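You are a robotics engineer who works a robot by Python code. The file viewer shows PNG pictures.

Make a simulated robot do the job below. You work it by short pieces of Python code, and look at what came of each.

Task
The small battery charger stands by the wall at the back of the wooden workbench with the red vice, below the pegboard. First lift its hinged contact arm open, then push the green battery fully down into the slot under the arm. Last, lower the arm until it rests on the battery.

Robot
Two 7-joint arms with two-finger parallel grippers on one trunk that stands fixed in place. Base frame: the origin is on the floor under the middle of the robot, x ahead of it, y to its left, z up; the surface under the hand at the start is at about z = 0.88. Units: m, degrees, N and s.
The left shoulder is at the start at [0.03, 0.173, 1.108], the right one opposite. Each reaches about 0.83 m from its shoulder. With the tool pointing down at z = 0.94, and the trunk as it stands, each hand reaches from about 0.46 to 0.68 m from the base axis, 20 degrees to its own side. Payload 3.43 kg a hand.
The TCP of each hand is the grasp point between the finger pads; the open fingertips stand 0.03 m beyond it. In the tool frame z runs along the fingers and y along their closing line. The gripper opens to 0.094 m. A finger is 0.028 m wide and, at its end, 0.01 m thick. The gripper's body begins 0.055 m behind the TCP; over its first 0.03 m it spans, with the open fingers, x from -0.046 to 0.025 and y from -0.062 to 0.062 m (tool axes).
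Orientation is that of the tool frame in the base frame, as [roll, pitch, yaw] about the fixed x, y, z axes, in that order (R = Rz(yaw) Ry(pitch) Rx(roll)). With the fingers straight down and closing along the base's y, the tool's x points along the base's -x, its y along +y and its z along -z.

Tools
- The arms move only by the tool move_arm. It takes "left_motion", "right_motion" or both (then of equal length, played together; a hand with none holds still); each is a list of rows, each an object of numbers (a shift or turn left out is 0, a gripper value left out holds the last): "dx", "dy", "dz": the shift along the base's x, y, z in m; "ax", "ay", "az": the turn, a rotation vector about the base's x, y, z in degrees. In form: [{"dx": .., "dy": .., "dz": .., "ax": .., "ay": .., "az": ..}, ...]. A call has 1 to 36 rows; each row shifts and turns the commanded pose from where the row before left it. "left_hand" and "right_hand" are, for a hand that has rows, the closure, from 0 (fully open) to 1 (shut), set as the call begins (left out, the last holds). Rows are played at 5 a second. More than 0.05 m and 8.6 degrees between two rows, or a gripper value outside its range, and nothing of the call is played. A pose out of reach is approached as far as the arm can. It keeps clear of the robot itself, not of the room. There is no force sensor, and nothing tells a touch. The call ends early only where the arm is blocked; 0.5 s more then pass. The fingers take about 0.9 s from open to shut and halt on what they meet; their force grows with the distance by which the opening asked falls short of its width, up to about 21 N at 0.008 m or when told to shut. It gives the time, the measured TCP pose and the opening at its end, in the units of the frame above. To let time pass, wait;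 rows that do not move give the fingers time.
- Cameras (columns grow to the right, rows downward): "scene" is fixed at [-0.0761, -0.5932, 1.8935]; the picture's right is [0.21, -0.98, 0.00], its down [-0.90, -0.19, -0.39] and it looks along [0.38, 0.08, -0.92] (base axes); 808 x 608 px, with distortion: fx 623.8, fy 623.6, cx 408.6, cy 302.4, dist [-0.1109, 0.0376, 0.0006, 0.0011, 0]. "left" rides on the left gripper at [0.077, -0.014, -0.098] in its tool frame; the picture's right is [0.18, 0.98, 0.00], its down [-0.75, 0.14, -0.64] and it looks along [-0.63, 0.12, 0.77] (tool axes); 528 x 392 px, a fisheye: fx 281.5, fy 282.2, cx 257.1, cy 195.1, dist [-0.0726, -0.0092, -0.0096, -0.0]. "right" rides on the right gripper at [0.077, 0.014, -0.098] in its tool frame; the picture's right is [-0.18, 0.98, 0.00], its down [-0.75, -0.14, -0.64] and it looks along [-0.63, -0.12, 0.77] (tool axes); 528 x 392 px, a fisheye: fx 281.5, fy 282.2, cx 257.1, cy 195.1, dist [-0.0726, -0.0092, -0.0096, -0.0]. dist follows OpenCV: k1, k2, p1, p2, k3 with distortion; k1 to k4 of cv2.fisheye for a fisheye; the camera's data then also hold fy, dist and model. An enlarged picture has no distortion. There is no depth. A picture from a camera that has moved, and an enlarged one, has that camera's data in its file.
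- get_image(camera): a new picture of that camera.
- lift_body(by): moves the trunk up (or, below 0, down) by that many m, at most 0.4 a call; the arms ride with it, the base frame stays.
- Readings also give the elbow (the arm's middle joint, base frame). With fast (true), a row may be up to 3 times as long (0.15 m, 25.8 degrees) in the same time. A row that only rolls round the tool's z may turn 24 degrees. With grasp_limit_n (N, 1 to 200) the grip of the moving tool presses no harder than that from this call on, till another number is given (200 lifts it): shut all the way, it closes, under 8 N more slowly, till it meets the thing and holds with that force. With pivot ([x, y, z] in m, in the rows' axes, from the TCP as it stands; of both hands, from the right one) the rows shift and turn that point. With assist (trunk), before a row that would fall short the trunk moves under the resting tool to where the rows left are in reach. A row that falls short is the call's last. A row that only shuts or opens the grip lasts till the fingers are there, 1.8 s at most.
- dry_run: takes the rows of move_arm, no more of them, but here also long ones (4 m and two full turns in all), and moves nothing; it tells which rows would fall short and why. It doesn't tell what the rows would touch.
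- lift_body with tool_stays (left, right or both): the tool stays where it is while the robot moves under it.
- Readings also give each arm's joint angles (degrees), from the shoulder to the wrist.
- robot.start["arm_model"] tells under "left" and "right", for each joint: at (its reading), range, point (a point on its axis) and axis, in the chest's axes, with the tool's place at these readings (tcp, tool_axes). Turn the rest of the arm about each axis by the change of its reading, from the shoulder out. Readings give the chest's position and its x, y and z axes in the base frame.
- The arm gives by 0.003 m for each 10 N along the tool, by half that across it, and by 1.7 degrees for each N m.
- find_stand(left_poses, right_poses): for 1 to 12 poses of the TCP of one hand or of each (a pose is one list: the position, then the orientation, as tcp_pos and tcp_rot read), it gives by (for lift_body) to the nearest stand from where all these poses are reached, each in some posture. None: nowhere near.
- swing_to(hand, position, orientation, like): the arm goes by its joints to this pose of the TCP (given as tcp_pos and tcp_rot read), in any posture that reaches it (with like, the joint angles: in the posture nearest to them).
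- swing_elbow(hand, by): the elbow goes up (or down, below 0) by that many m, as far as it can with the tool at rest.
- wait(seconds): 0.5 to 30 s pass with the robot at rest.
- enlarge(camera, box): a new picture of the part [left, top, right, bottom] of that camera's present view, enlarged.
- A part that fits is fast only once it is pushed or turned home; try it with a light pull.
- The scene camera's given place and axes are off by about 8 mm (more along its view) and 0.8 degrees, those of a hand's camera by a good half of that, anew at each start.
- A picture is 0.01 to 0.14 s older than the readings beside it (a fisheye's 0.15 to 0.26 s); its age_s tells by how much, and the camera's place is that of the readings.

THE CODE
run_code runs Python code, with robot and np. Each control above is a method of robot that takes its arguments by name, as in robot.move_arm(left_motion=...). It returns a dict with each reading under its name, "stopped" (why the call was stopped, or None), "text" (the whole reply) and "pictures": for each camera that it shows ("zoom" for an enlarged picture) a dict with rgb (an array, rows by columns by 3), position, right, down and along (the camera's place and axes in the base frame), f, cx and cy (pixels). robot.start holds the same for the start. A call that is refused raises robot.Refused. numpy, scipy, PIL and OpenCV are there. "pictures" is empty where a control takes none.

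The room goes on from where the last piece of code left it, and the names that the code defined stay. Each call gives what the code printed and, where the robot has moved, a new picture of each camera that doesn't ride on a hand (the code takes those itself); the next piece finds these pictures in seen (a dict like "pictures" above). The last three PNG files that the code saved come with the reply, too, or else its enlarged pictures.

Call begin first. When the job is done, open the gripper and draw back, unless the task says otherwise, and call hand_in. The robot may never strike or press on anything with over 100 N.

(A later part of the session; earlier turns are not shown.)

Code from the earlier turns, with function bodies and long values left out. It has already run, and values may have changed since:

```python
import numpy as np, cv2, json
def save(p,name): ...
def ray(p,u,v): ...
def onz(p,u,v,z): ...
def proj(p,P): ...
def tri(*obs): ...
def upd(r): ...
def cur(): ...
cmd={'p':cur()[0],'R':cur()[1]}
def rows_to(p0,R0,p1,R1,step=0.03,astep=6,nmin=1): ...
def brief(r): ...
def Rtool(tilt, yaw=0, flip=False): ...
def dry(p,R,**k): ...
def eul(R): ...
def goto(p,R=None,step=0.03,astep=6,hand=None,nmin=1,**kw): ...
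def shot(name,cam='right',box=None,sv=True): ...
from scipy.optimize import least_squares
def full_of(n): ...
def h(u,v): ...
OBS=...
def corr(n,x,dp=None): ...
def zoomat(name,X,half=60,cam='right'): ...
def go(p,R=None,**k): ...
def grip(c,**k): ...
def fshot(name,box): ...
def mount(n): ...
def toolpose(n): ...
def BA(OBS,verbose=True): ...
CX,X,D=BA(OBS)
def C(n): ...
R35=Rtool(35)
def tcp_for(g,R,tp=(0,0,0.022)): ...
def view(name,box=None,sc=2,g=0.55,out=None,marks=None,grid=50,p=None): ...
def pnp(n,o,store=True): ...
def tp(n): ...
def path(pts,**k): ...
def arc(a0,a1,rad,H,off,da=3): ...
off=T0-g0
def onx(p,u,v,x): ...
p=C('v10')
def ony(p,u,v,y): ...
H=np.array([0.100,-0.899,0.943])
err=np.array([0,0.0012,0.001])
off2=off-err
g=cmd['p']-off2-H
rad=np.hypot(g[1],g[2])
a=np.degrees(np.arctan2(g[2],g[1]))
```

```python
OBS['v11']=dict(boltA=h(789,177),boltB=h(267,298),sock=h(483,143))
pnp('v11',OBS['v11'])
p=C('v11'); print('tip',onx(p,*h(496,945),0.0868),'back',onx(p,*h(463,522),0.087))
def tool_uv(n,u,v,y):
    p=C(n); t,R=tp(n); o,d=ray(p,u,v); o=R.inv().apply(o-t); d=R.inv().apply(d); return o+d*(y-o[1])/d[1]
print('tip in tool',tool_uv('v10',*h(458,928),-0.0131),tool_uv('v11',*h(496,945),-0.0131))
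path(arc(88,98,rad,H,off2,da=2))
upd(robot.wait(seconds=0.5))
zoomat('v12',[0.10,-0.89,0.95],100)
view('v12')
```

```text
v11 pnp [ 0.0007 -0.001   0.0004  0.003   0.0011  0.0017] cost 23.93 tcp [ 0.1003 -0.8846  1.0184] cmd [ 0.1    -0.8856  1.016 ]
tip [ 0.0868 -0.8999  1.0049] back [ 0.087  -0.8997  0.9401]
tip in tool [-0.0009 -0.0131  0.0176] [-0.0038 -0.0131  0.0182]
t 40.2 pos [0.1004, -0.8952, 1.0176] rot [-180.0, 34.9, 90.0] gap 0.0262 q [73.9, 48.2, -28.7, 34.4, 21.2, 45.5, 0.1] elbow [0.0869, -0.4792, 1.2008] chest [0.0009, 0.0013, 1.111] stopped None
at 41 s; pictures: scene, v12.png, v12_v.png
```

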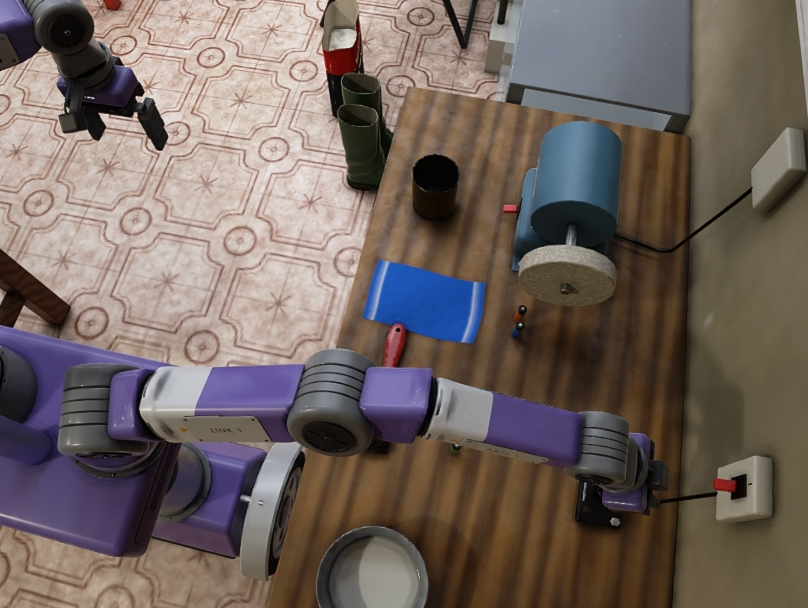

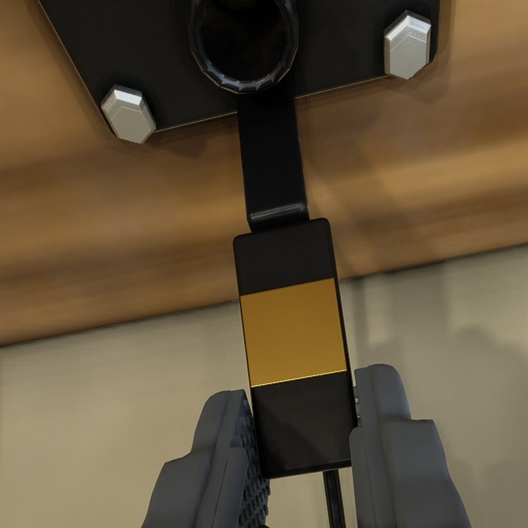

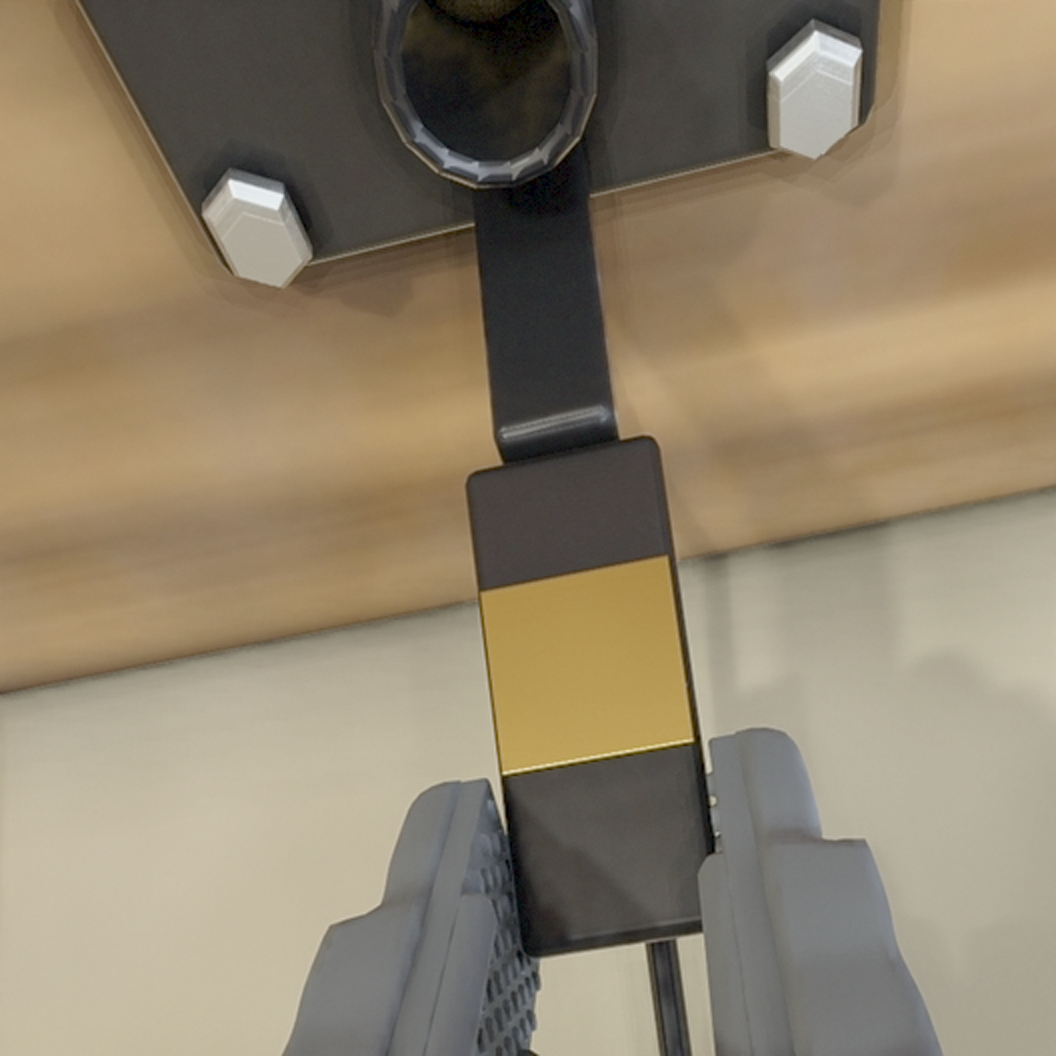

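```python
print('tip in tool',tool_uv('v12',*h(524,947),-0.0131))
grip(0.5)
Topen=cmd['p'].copy(); print(Topen)
goto(cmd['p']+np.array([0,0.03,0.02]),step=0.01)
goto([0.10,-0.81,1.02],step=0.015)
upd(robot.wait(seconds=1.0))
zoomat('v13',[0.10,-0.88,0.94],100)
view('v13',marks=[X[k] for k in ('plus','ledA','ledB','boltA','boltB','sock')])
```

```text
tip in tool [-0.0048 -0.0131  0.0196]
t 42.3 pos [0.1004, -0.8952, 1.0176] rot [180.0, 35.0, 90.1] gap 0.0468 q [73.8, 48.0, -28.7, 34.7, 21.2, 45.2, 0.1] elbow [0.0864, -0.4791, 1.2015] chest [0.0008, 0.0012, 1.111] stopped None
[ 0.1    -0.8954  1.0155]
t 43.5 pos [0.1003, -0.8657, 1.0363] rot [180.0, 35.0, 90.2] gap 0.0468 q [68.2, 37.6, -29.5, 53.0, 19.4, 38.0, -2.3] elbow [0.0977, -0.454, 1.2579] chest [0.0008, 0.0013, 1.111] stopped None
t 44.8 pos [0.099, -0.8101, 1.0217] rot [-180.0, 35.1, 90.1] gap 0.0468 q [60.9, 27.0, -30.8, 77.1, 16.7, 24.5, -3.6] elbow [0.1004, -0.4186, 1.31] chest [0.0008, 0.0012, 1.111] stopped None
at 46 s; pictures: scene, v13.png, v13_v.png
```

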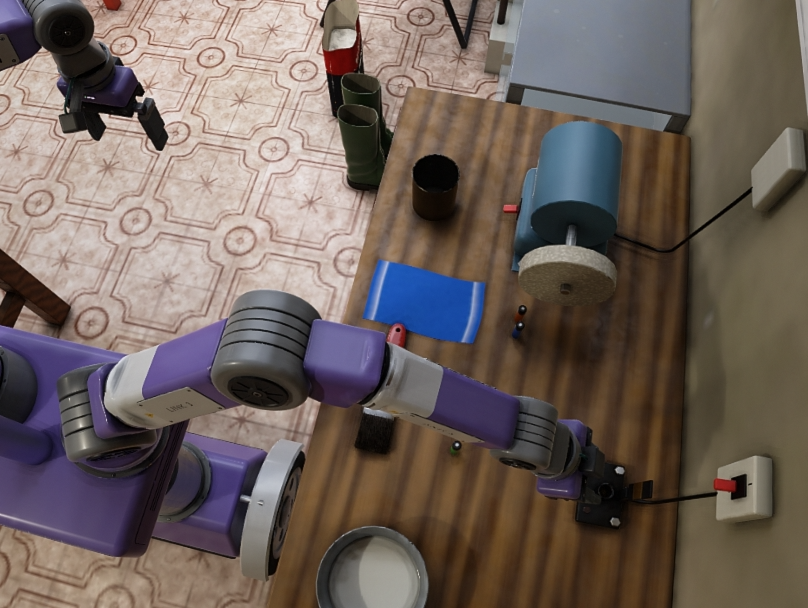

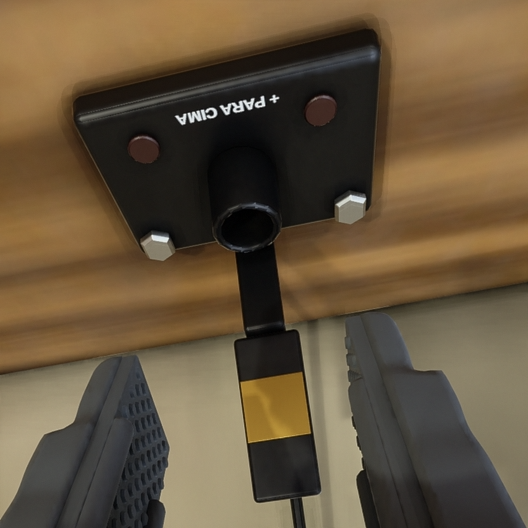

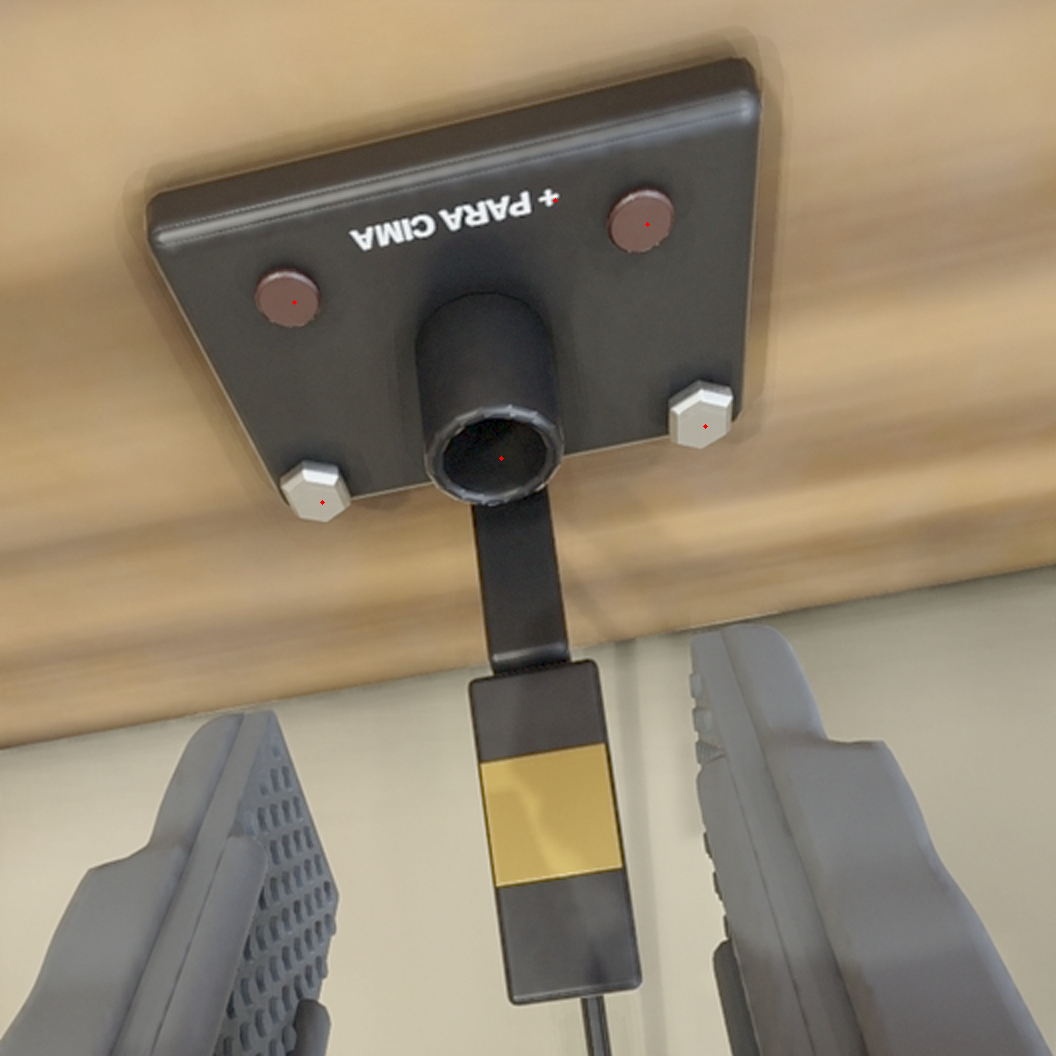

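```python
OBS['v13']=dict(plus=h(548,198),ledA=h(641,222),ledB=h(287,300),boltA=h(700,423),boltB=h(316,500),sock=h(494,456))
pnp('v13',OBS['v13'])
p=C('v13'); print('arm tip',onx(p,*h(510,1000),0.087), tri((C('v13'),*h(575,993)),(C('v12'),*h(620,940))))
print(robot.dry_run(right_motion=rows_to(cmd['p'],R35,[0.122,-0.60,1.0],R35,step=0.02)+[dict(dz=-0.03,dy=-0.01)]*2)['text'])
goto([0.122,-0.68,1.02],R35,step=0.02)
goto([0.122,-0.61,1.0],R35,step=0.02)
upd(robot.wait(seconds=0.5))
zoomat('b1',[0.122,-0.631,0.905],50)
view('b1',marks=[X['bat'],X['bat']-[0,0,.05]])
```

```text
v13 pnp [ 0.0009 -0.0004  0.0001 -0.0007 -0.0006  0.0006] cost 1.02 tcp [ 0.0993 -0.8088  1.0226] cmd [ 0.1  -0.81  1.02]
arm tip [ 0.087  -0.9128  1.0038] (array([ 0.1   , -0.9055,  1.0062]), [0.0003, 0.0003])
every row is in reach
t 47.6 pos [0.1206, -0.682, 1.0195] rot [179.9, 35.2, 90.0] gap 0.0468 q [20.8, 12.6, -61.5, 111.3, -2.3, 8.4, 16.1] elbow [0.0998, -0.3351, 1.3814] chest [0.0009, 0.0011, 1.111] stopped None
t 48.8 pos [0.1203, -0.6114, 1.0023] rot [-180.0, 35.0, 90.1] gap 0.0468 q [-11.9, 13.9, -92.0, 127.7, -5.0, -1.1, 22.0] elbow [0.1124, -0.297, 1.3987] chest [0.0008, 0.0012, 1.111] stopped None
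at 49 s; pictures: scene, b1.png, b1_v.png
```

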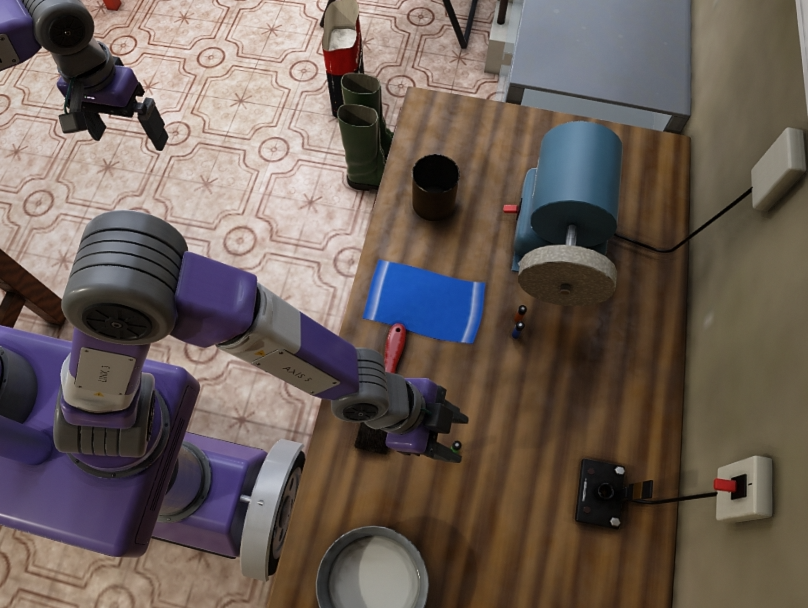

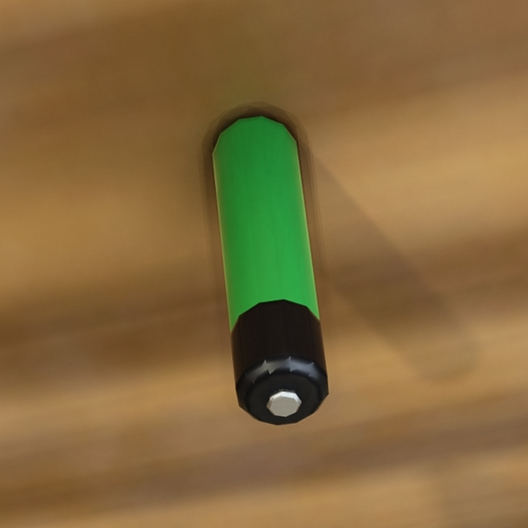

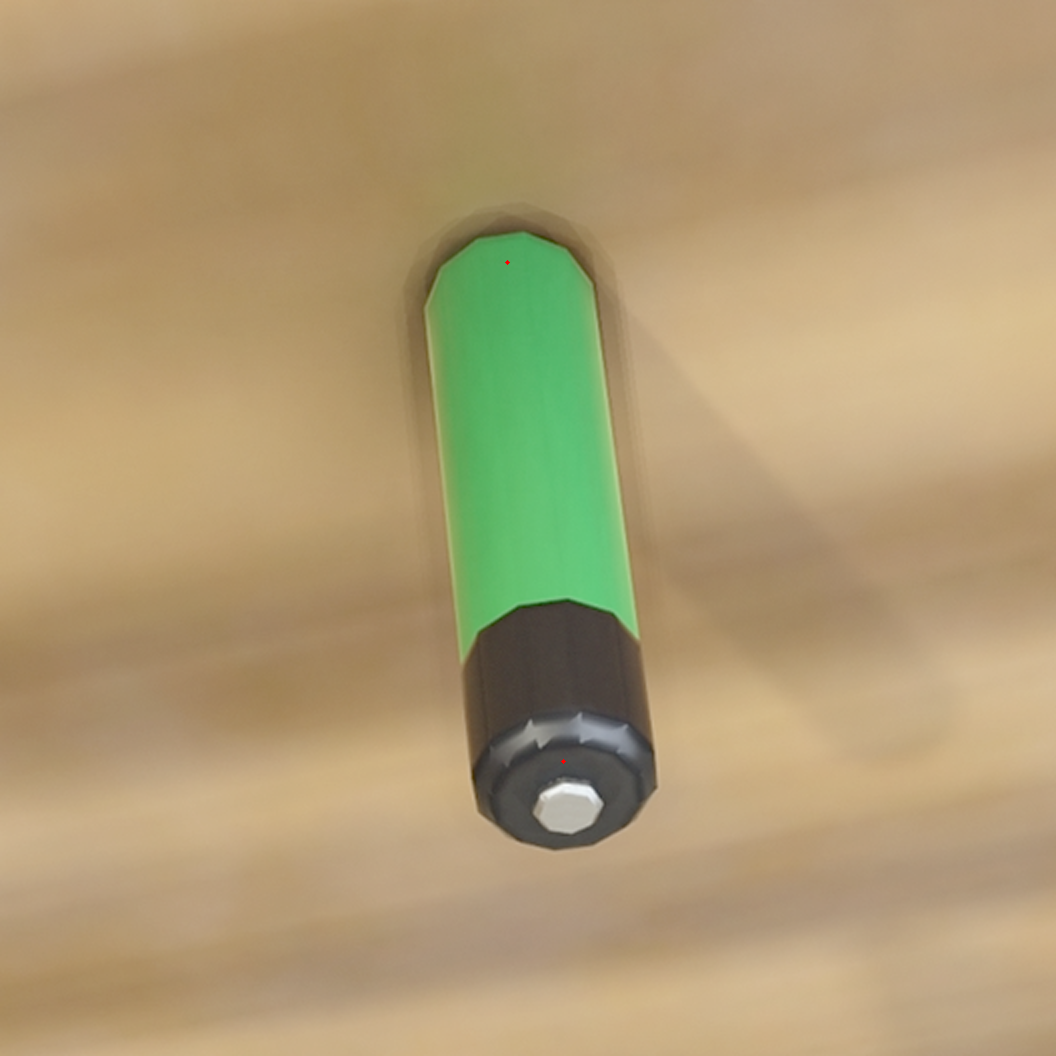

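```python
goto([0.122,-0.595,0.965],R35,step=0.012)
upd(robot.wait(seconds=0.5))
zoomat('b2',[0.122,-0.631,0.91],70)
view('b2',marks=[X['bat'],X['bat']-[0,0,.05]])
print(toolpose('b1')[0],toolpose('b2')[0])
```

```text
t 50.4 pos [0.1212, -0.5951, 0.9653] rot [-179.9, 35.0, 90.1] gap 0.0468 q [1.5, 16.5, -78.2, 132.0, -4.2, -9.1, 23.5] elbow [0.131, -0.3126, 1.3862] chest [0.0008, 0.0012, 1.111] stopped None
[ 0.1204 -0.6104  1.0034] [ 0.1201 -0.5936  0.9669]
at 51 s; pictures: scene, b2.png, b2_v.png
```

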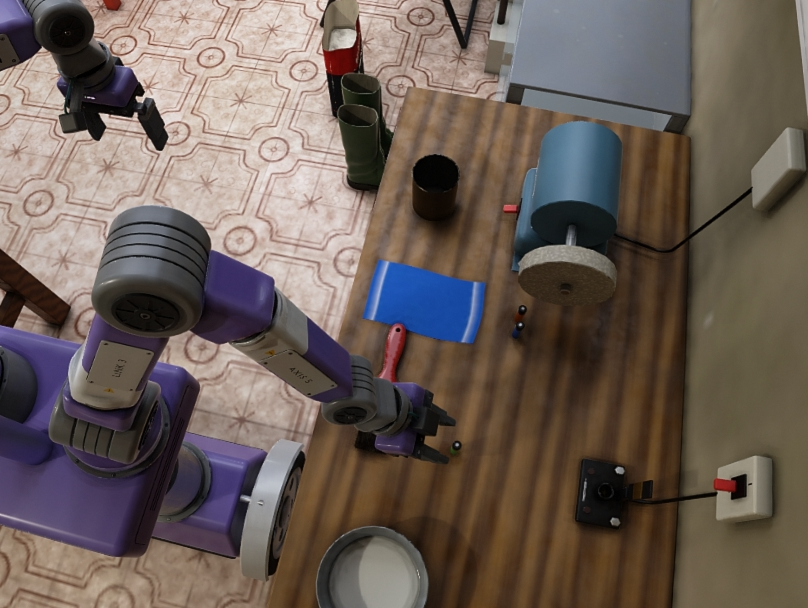

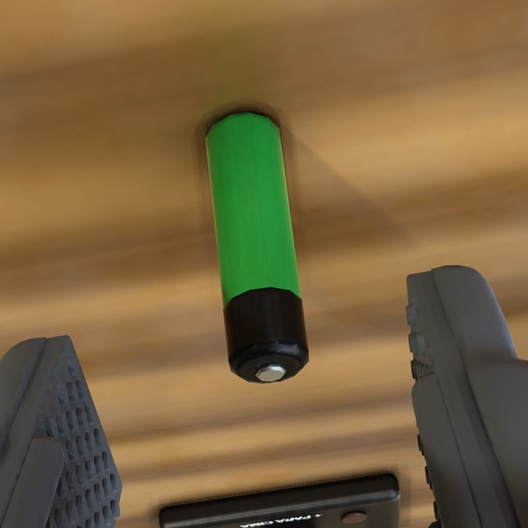

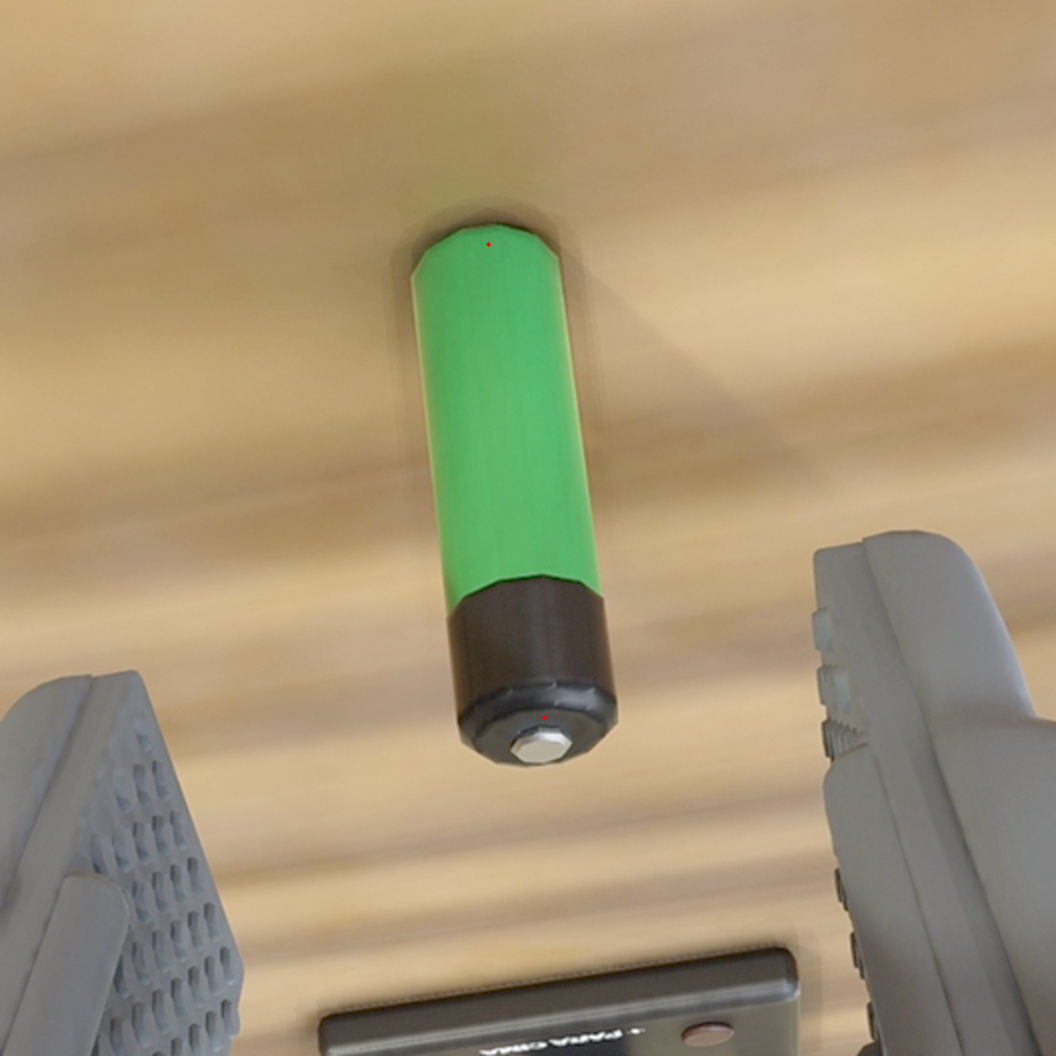

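```python
OBS['b1']=dict(bat=h(568,809),bb=h(509.5,296))
OBS['b2']=dict(bat=h(541,746),bb=h(486,268),ledA=h(708,1035))
O2={k:v for k,v in OBS.items() if k not in('v11',)}
CX2,X2,D2=BA(O2)
```

```text
cost 37.54086367909291 270 cam [ 0.0006  0.0018  0.0119  0.0031 -0.0002 -0.0014] +- [0.0003 0.0007 0.0006 0.0025 0.0021 0.0017] scene [ 0.0016 -0.0046  0.003   0.0076  0.0016 -0.0008] finger [ 0.0137  0.001   0.0304 -0.0004]
aBA [ 0.1114 -0.898   0.9472] [0.0005 0.001  0.001 ]
aBB [ 0.0873 -0.8981  0.9472] [0.0005 0.001  0.001 ]
aFA [ 0.1114 -0.8353  0.9472] [0.0004 0.0007 0.0009]
aFB [ 0.0877 -0.8351  0.9474] [0.0005 0.0007 0.0009]
bat [ 0.1215 -0.631   0.9303] [0.0003 0.0007 0.0007]
bb [ 0.1218 -0.6283  0.8826] [0.0004 0.0015 0.0015]
boltA [ 0.1392 -0.894   0.896 ] [0.0004 0.0006 0.0009]
boltB [ 0.0593 -0.8943  0.8959] [0.0004 0.0006 0.0009]
ledA [ 0.1295 -0.8491  0.8926] [0.0003 0.0005 0.0009]
ledB [ 0.0692 -0.8489  0.8929] [0.0003 0.0005 0.0009]
plus [ 0.115  -0.8422  0.8916] [0.0003 0.0005 0.0009]
sock [ 0.0994 -0.8691  0.9149] [0.0003 0.0006 0.0008]
b1_full [-0.0002  0.0005 -0.0006  0.0021  0.0001 -0.0005]
b2_full [ 0.0001 -0.0001  0.0001 -0.0002  0.0001 -0.0003]
v1 [-0.0003 -0.0003 -0.     -0.0013  0.0016  0.0005]
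v10_full [ 0.0004 -0.0003 -0.0001  0.0003 -0.0005  0.0013]
v13_full [ 0.0002 -0.      0.0001 -0.0006 -0.0006  0.0005]
v2_full [ 0.      0.0002 -0.0001  0.0009 -0.0007 -0.0004]
v3_full [-0.0004 -0.0002 -0.     -0.0009  0.001  -0.001 ]
v4_full [-0.      0.0006 -0.      0.0031 -0.0003  0.0004]
v5_full [-0.0004  0.0002  0.0004 -0.0007  0.001  -0.0011]
v6_full [ 0.      0.0003 -0.0004  0.002   0.0002  0.0003]
v7_full [ 0.0003 -0.0006  0.0001 -0.0013 -0.0005  0.0009]
v9_full [ 0.0001 -0.0003  0.0005 -0.0017 -0.0002  0.0004]
at 51 s; pictures: none, as the robot has not moved
```

```python
CX,X,D=CX2,X2,D2
print(tp('b2')[0],cmd['p'])
cmd['p']=tp('b2')[0].copy()
Tg=np.array([0.1215,-0.618,0.9393])
goto(Tg,R35,step=0.007)
upd(robot.wait(seconds=0.5))
zoomat('b3',[0.122,-0.631,0.91],85)
print(toolpose('b3')[0])
view('b3',marks=[X['bat'],X['bat']-[0,0,.05]])
```

```text
[ 0.1202 -0.5937  0.9671] [ 0.122 -0.595  0.965]
t 52.5 pos [0.1222, -0.6182, 0.9382] rot [-179.9, 35.0, 90.1] gap 0.0468 q [21.7, 20.3, -59.4, 127.2, -8.0, -11.7, 27.9] elbow [0.1398, -0.3496, 1.3608] chest [0.0008, 0.0012, 1.111] stopped None
[ 0.1214 -0.6151  0.9384]
at 53 s; pictures: scene, b3.png, b3_v.png
```

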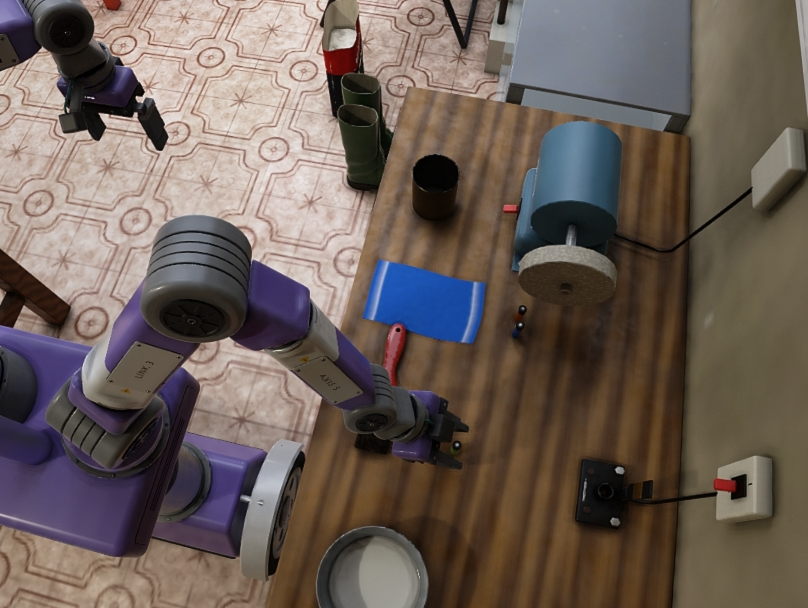

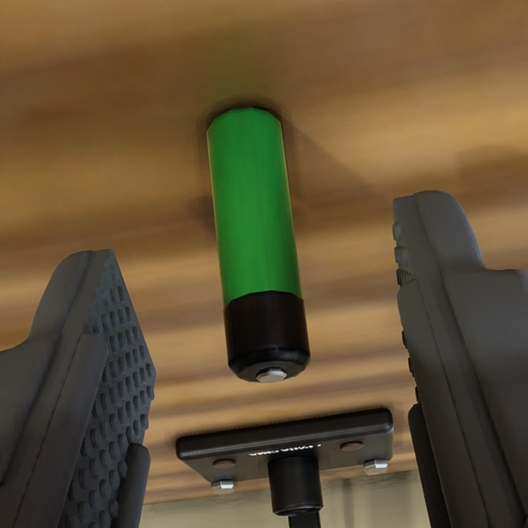

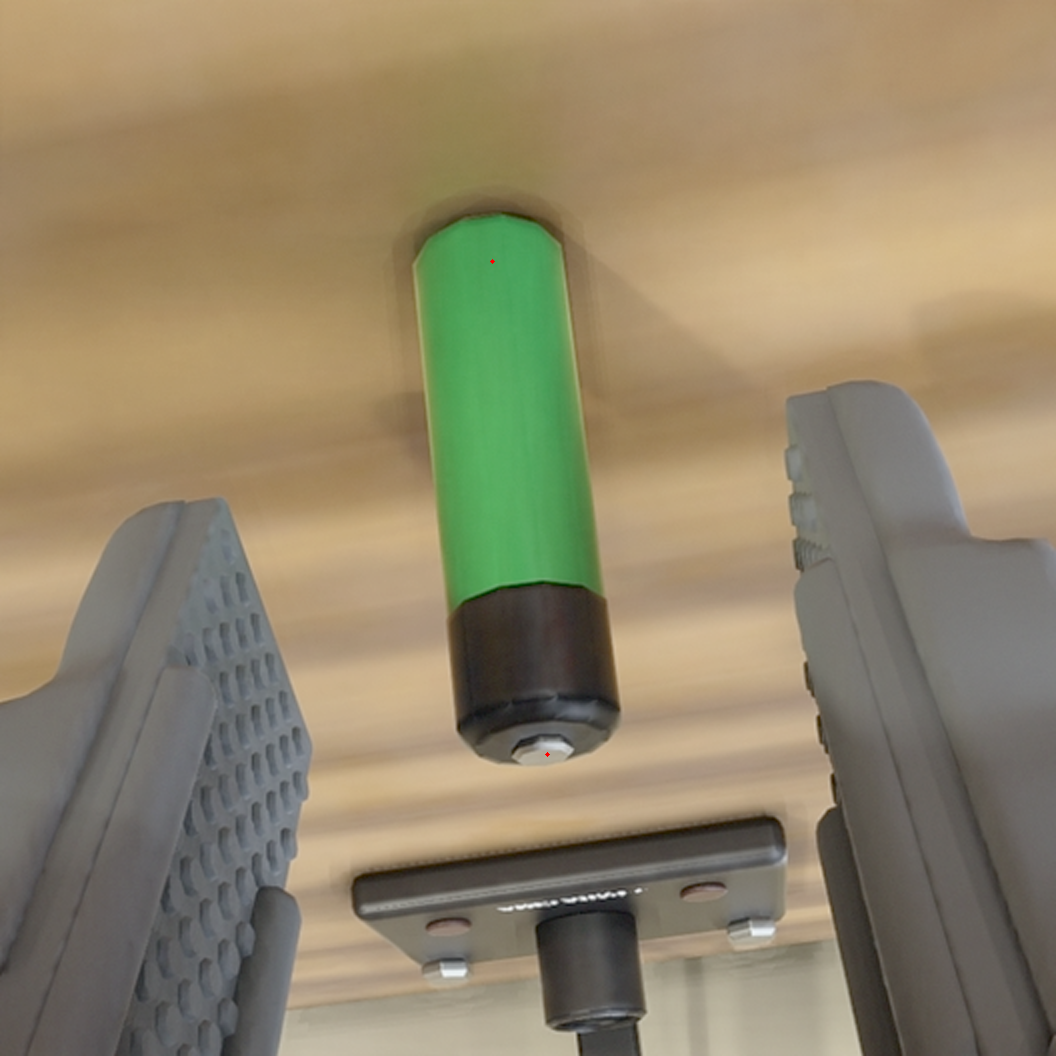

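```python
X['bb']=X['bat']-[0,0,0.0503]
OBS['b3']=dict(bat=h(543,753),bb=h(488,256),ledA=h(702,893),ledB=h(448,929),boltA=h(752,936),boltB=h(446,976))
pnp('b3',OBS['b3'])
t,R=tp('b3'); print('bat-tcp',X['bat']-t)
d=Tg-t; print(d)
goto(cmd['p']+d*np.array([1,0.7,0.7]))
grip(1.0,grasp_limit_n=6); brief(upd(robot.wait(seconds=0.8)))
grip(1.0,grasp_limit_n=200)
zoomat('b4',[0.122,-0.631,0.91],85)
view('b4',marks=[X['bat'],X['bb']])
```

```text
b3 pnp [ 0.0003 -0.0003 -0.0001 -0.0014  0.0001 -0.0007] cost 5.0 tcp [ 0.1216 -0.6154  0.9385] cmd [ 0.1215 -0.618   0.9393]
bat-tcp [-0.0001 -0.0156 -0.0082]
[-0.0001 -0.0026  0.0008]
t 53.7 pos [0.1236, -0.6205, 0.9391] rot [-179.9, 35.0, 90.1] gap 0.0468 q [21.8, 20.1, -59.3, 126.8, -8.1, -11.3, 27.9] elbow [0.1398, -0.3496, 1.3608] chest [0.0008, 0.0012, 1.111] stopped None
t 57.0 pos [0.1221, -0.6193, 0.9386] rot [-179.9, 35.0, 90.1] gap 0.0139 q [21.6, 20.1, -59.5, 127.0, -8.0, -11.4, 27.9] elbow [0.1398, -0.3496, 1.3608] chest [0.0008, 0.0012, 1.111] stopped None
t 57.8 pos [0.1221, -0.6193, 0.9386] rot [-179.9, 35.0, 90.1] gap 0.0139 q [21.6, 20.1, -59.5, 127.0, -8.0, -11.4, 27.9] elbow [0.1398, -0.3496, 1.3608] chest [0.0008, 0.0012, 1.111] stopped None
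t 59.1 pos [0.1221, -0.6193, 0.9386] rot [-179.9, 35.0, 90.1] gap 0.0131 q [21.6, 20.1, -59.5, 127.0, -8.0, -11.4, 27.9] elbow [0.1398, -0.3496, 1.3608] chest [0.0008, 0.0012, 1.111] stopped None
at 59 s; pictures: scene, b4.png, b4_v.png
```

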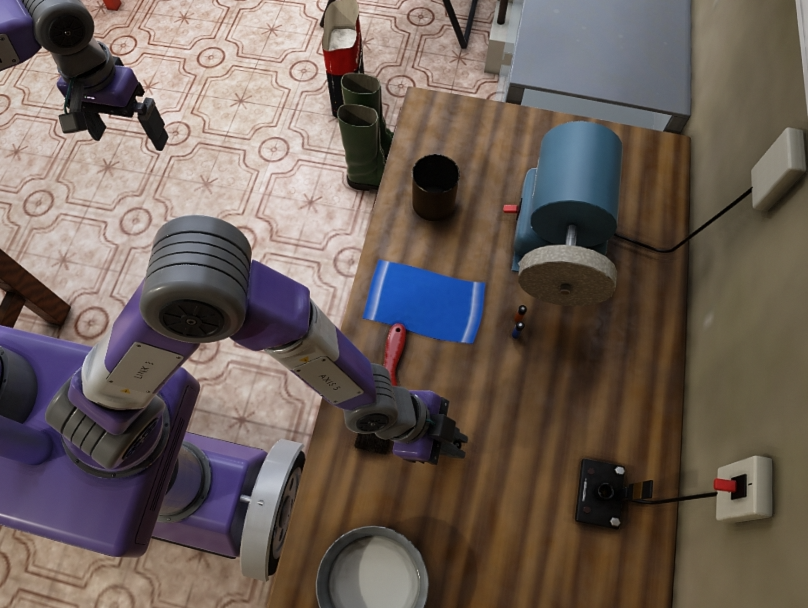

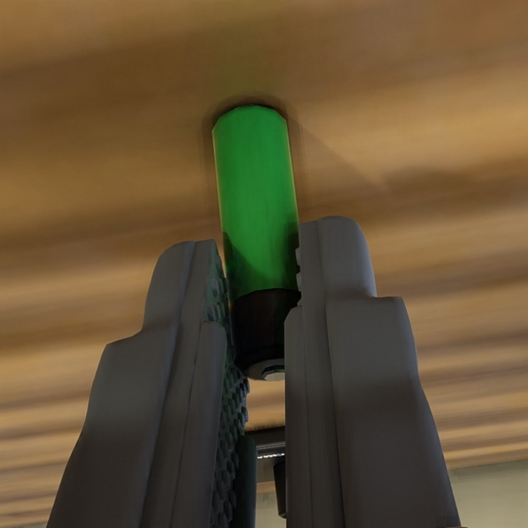

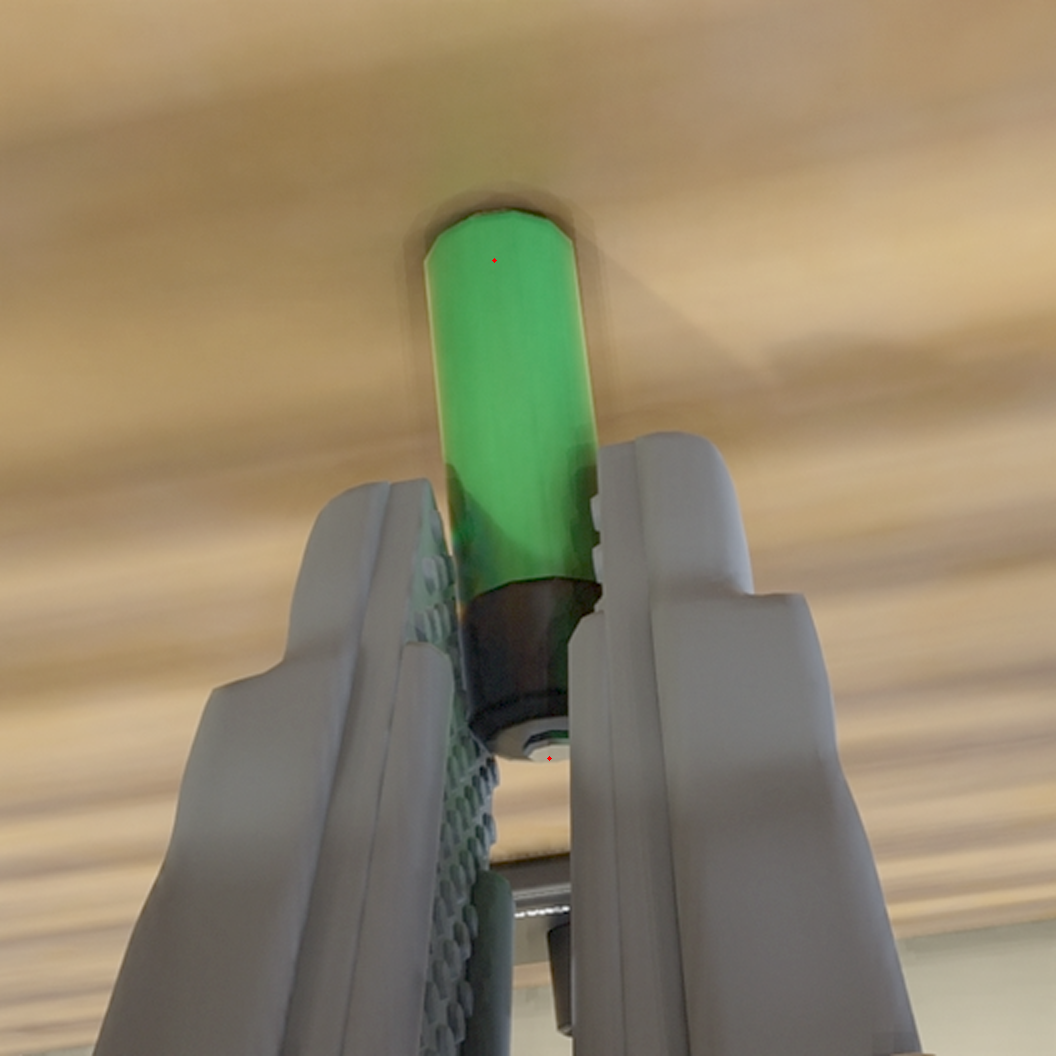

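```python
def batfit(n,top,bot,L=0.0503):
    p=C(n); t,R=tp(n)
    s=least_squares(lambda q: np.concatenate([proj(p,q)[0]-top,proj(p,q-[0,0,L])[0]-bot]),t+[0,-.013,-.009],x_scale=.001)
    print(n,'top-tcp',s.x-t,'res',s.fun); return R.inv().apply(s.x-t),R.inv().apply(s.x-[0,0,L]-t)
for n,a,b in[('b1',(568,809),(509.5,296)),('b2',(541,746),(486,268)),('b3',(543,753),(488,256))]:
    tt,bb=batfit(n,h(*a),h(*b)); print('   world',tp(n)[0]+tp(n)[1].apply(tt))
BT,BB=batfit('b4',h(555,752),h(501,251))
print(BT,BB)
boxB=None
goto(cmd['p']+[0,0,0.06],step=0.012)
upd(robot.wait(seconds=0.5))
shot('h1_full',sv=False); shot('h1',box=[200,40,340,180])
tgt=X['sock']+[0,0,0.022]-R35.apply(BB); print(tgt)
goto([tgt[0],tgt[1]+0.03,1.0],step=0.02)
goto(tgt,step=0.008)
upd(robot.wait(seconds=0.6))
shot('h2_full',sv=False); shot('h2',box=[170,0,350,180])
t,R=tp('h2'); print(t)
view('h2',marks=[X[k] for k in ('plus','ledA','ledB','boltA','boltB','sock')]+[t+R.apply(BB),t+R.apply(BT)])
```

```text
b1 top-tcp [ 0.0016 -0.0191 -0.0704] res [-0.0392  0.0045  0.0428 -0.0049]
   world [ 0.1217 -0.6289  0.9322]
b2 top-tcp [ 0.0013 -0.0382 -0.0372] res [ 0.4503 -0.0536 -0.4886  0.0582]
   world [ 0.1214 -0.6319  0.9298]
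b3 top-tcp [-0.0001 -0.0155 -0.0082] res [ 0.0021 -0.0002 -0.0023  0.0003]
   world [ 0.1215 -0.631   0.9303]
b4 top-tcp [ 0.0002 -0.0132 -0.0086] res [ 0.5804 -0.0654 -0.6419  0.0724]
[-0.0059  0.0002  0.0147] [0.0229 0.0002 0.0559]
t 60.6 pos [0.1213, -0.6204, 0.9989] rot [-179.9, 35.0, 90.1] gap 0.0131 q [-4.6, 13.7, -85.0, 125.6, -5.8, -0.7, 22.5] elbow [0.1107, -0.3081, 1.3902] chest [0.0008, 0.0012, 1.111] stopped None
[ 0.0992 -0.8558  0.9958]
t 63.7 pos [0.0997, -0.8277, 0.9989] rot [-179.9, 35.0, 90.1] gap 0.0131 q [68.8, 30.8, -20.8, 71.9, 8.7, 24.2, 2.4] elbow [0.0879, -0.4381, 1.2913] chest [0.0008, 0.0013, 1.111] stopped None
t 64.9 pos [0.1028, -0.8577, 0.9957] rot [-179.9, 35.0, 90.1] gap 0.0131 q [71.7, 37.2, -19.8, 59.7, 10.0, 29.8, 2.3] elbow [0.088, -0.4553, 1.2591] chest [0.0008, 0.0012, 1.111] stopped None
[ 0.1021 -0.8553  0.9963]
at 66 s; pictures: scene, h1.png, h2.png, h2_v.png
```

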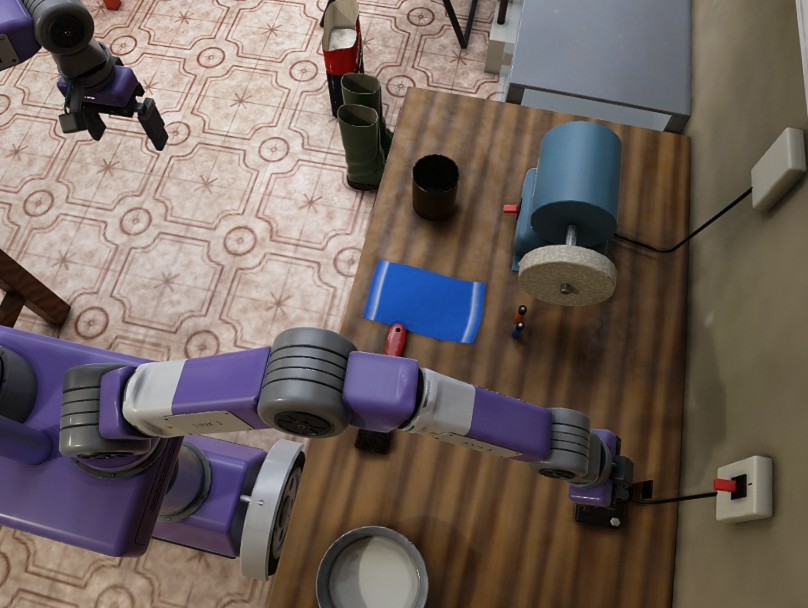

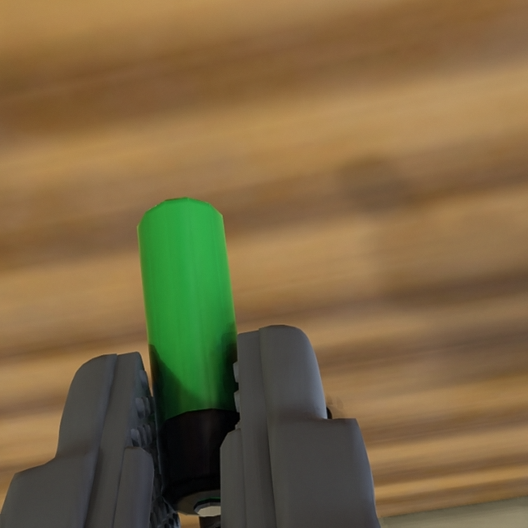

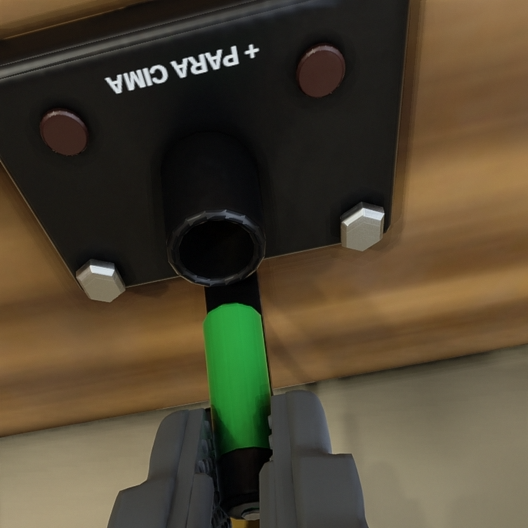

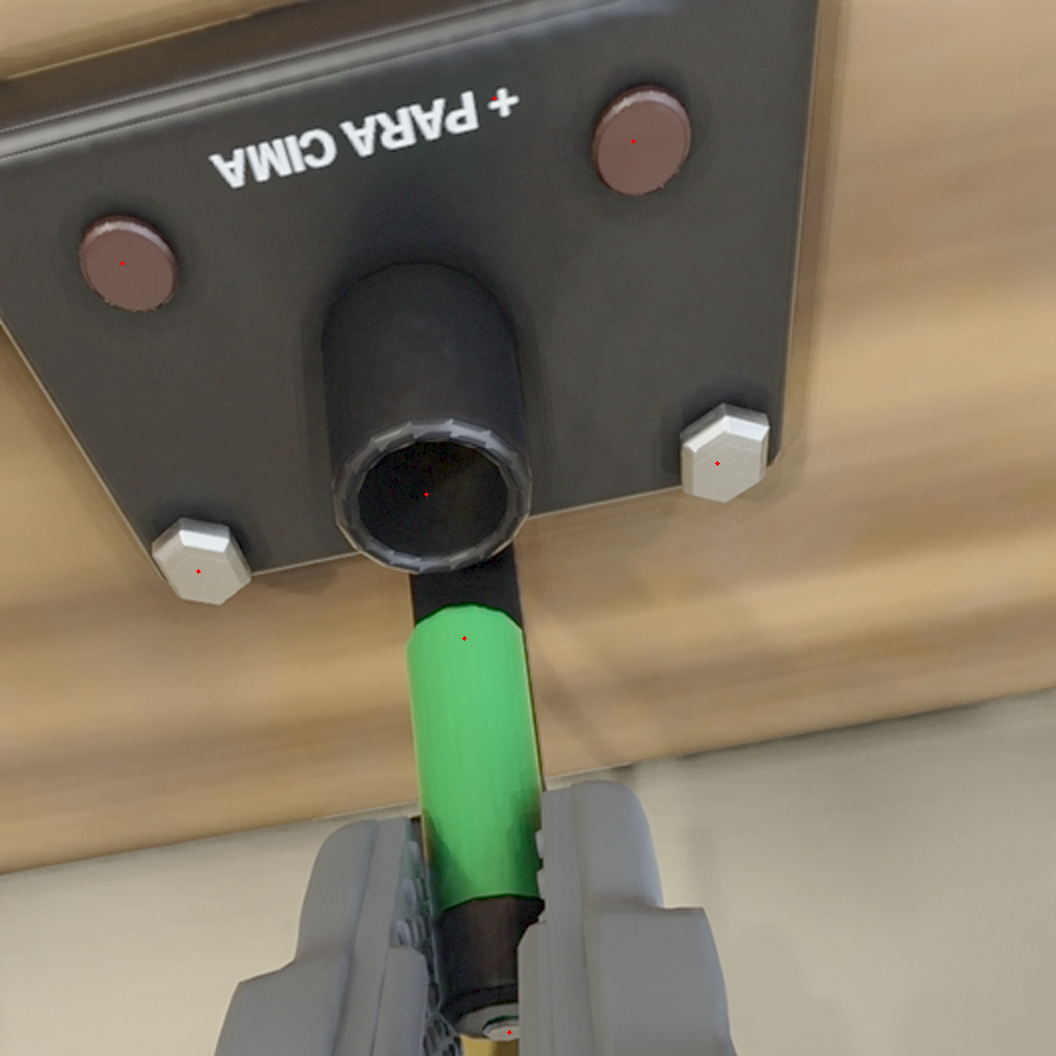

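```python
OBS['h2']=dict(plus=h(503,103),ledA=h(642,143),ledB=h(128,265),boltA=h(724,467),boltB=h(205,573),sock=h(433,497))
pnp('h2',OBS['h2'])
t,R=tp('h2'); print('bottom-sock',t+R.apply(BB)-X['sock'],'axis',R.apply(BT-BB)/0.0503)
d=X['sock']+[0,0,0.005]-(t+R.apply(BB))
goto(cmd['p']+d,step=0.005)
upd(robot.wait(seconds=0.6))
def hshot(n,box=[170,0,350,180]):
    shot(n+'_full',sv=False); shot(n,box=box,sv=False)
    t,R=tp(n); print(n,t)
    view(n,marks=[X[k] for k in ('plus','ledA','ledB','boltA','boltB','sock')]+[t+R.apply(BB),t+R.apply(BT)])
hshot('h3')
```

```text
h2 pnp [-0.0007 -0.     -0.0006  0.0005  0.001  -0.    ] cost 2.15 tcp [ 0.1014 -0.8553  0.9956] cmd [ 0.0992 -0.8558  0.9958]
bottom-sock [0.002  0.0006 0.0218] axis [ 0.0022 -0.0016  1.    ]
t 66.7 pos [0.0981, -0.857, 0.9772] rot [-179.9, 35.0, 90.2] gap 0.0131 q [72.6, 38.3, -19.0, 60.8, 10.5, 27.5, 1.5] elbow [0.0853, -0.4583, 1.2514] chest [0.0008, 0.0011, 1.111] stopped None
h3 [ 0.0984 -0.8549  0.9789]
at 67 s; pictures: scene, h3_v.png
```

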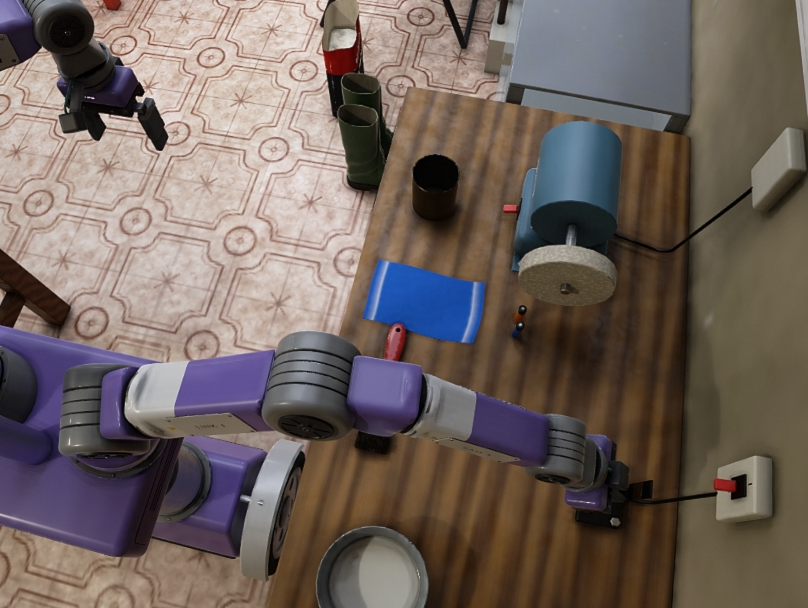

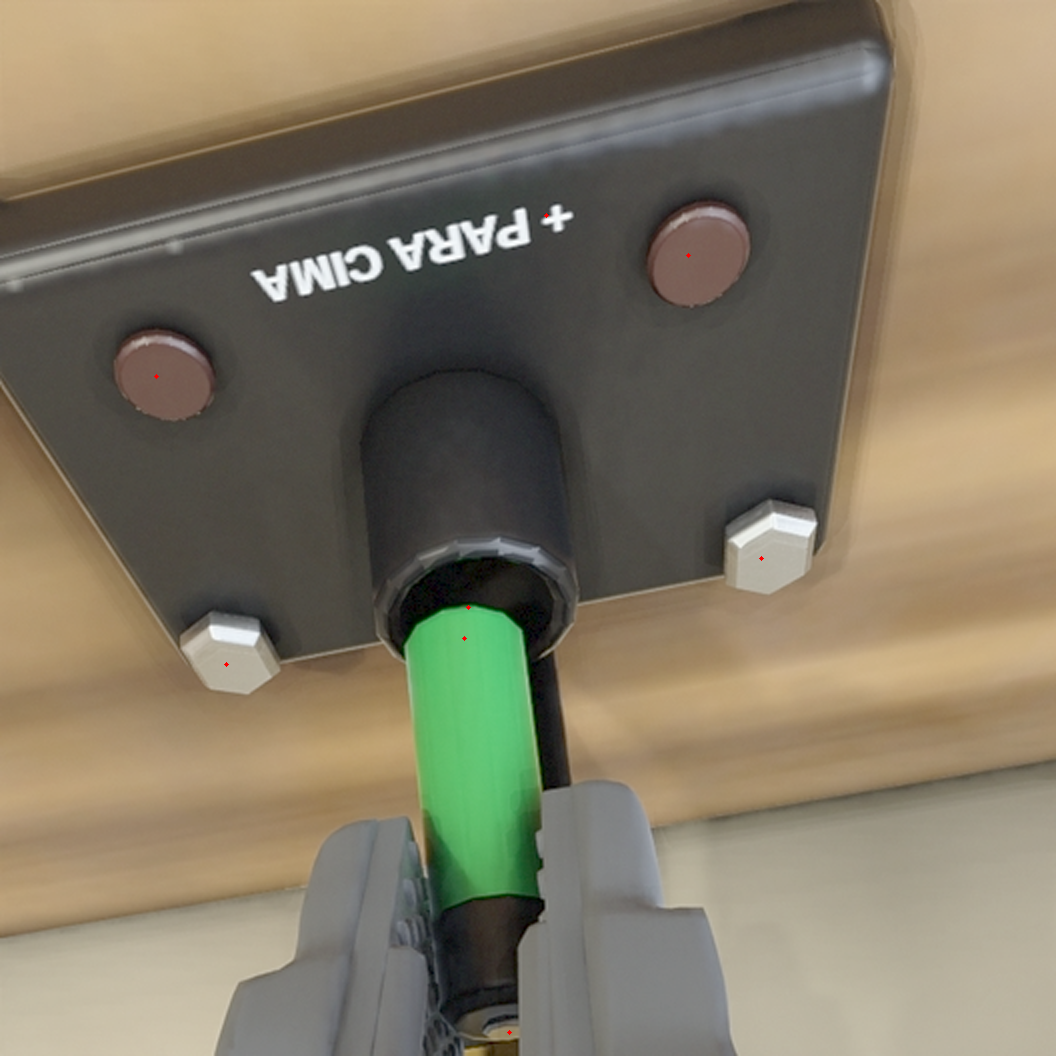

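```python
OBS['h3']=dict(plus=h(557,218),ledA=h(698,257),ledB=h(165,377),boltA=h(769,561),boltB=h(233,666))
pnp('h3',OBS['h3'])
t,R=tp('h3'); e=t+R.apply(BB)-X['sock']; print('bottom-sock',e,'axis',R.apply(BT-BB)/0.0503)
goto(cmd['p']+np.array([-0.7*e[0],-0.7*e[1],0.002-e[2]]),nmin=2)
upd(robot.wait(seconds=0.6))
hshot('h4')
```

```text
h3 pnp [-0.0009  0.0001 -0.0004  0.0005  0.0007 -0.    ] cost 0.96 tcp [ 0.0974 -0.8548  0.9785] cmd [ 0.0972 -0.8564  0.979 ]
bottom-sock [-0.0018  0.0011  0.0046] axis [ 0.0005 -0.0016  1.    ]
t 67.9 pos [0.0994, -0.8576, 0.9777] rot [-179.9, 35.0, 90.1] gap 0.0131 q [72.5, 38.7, -19.1, 60.4, 10.5, 27.6, 1.7] elbow [0.0875, -0.4598, 1.25] chest [0.0009, 0.0011, 1.111] stopped None
h4 [ 0.0993 -0.8558  0.9777]
at 68 s; pictures: scene, h4_v.png
```

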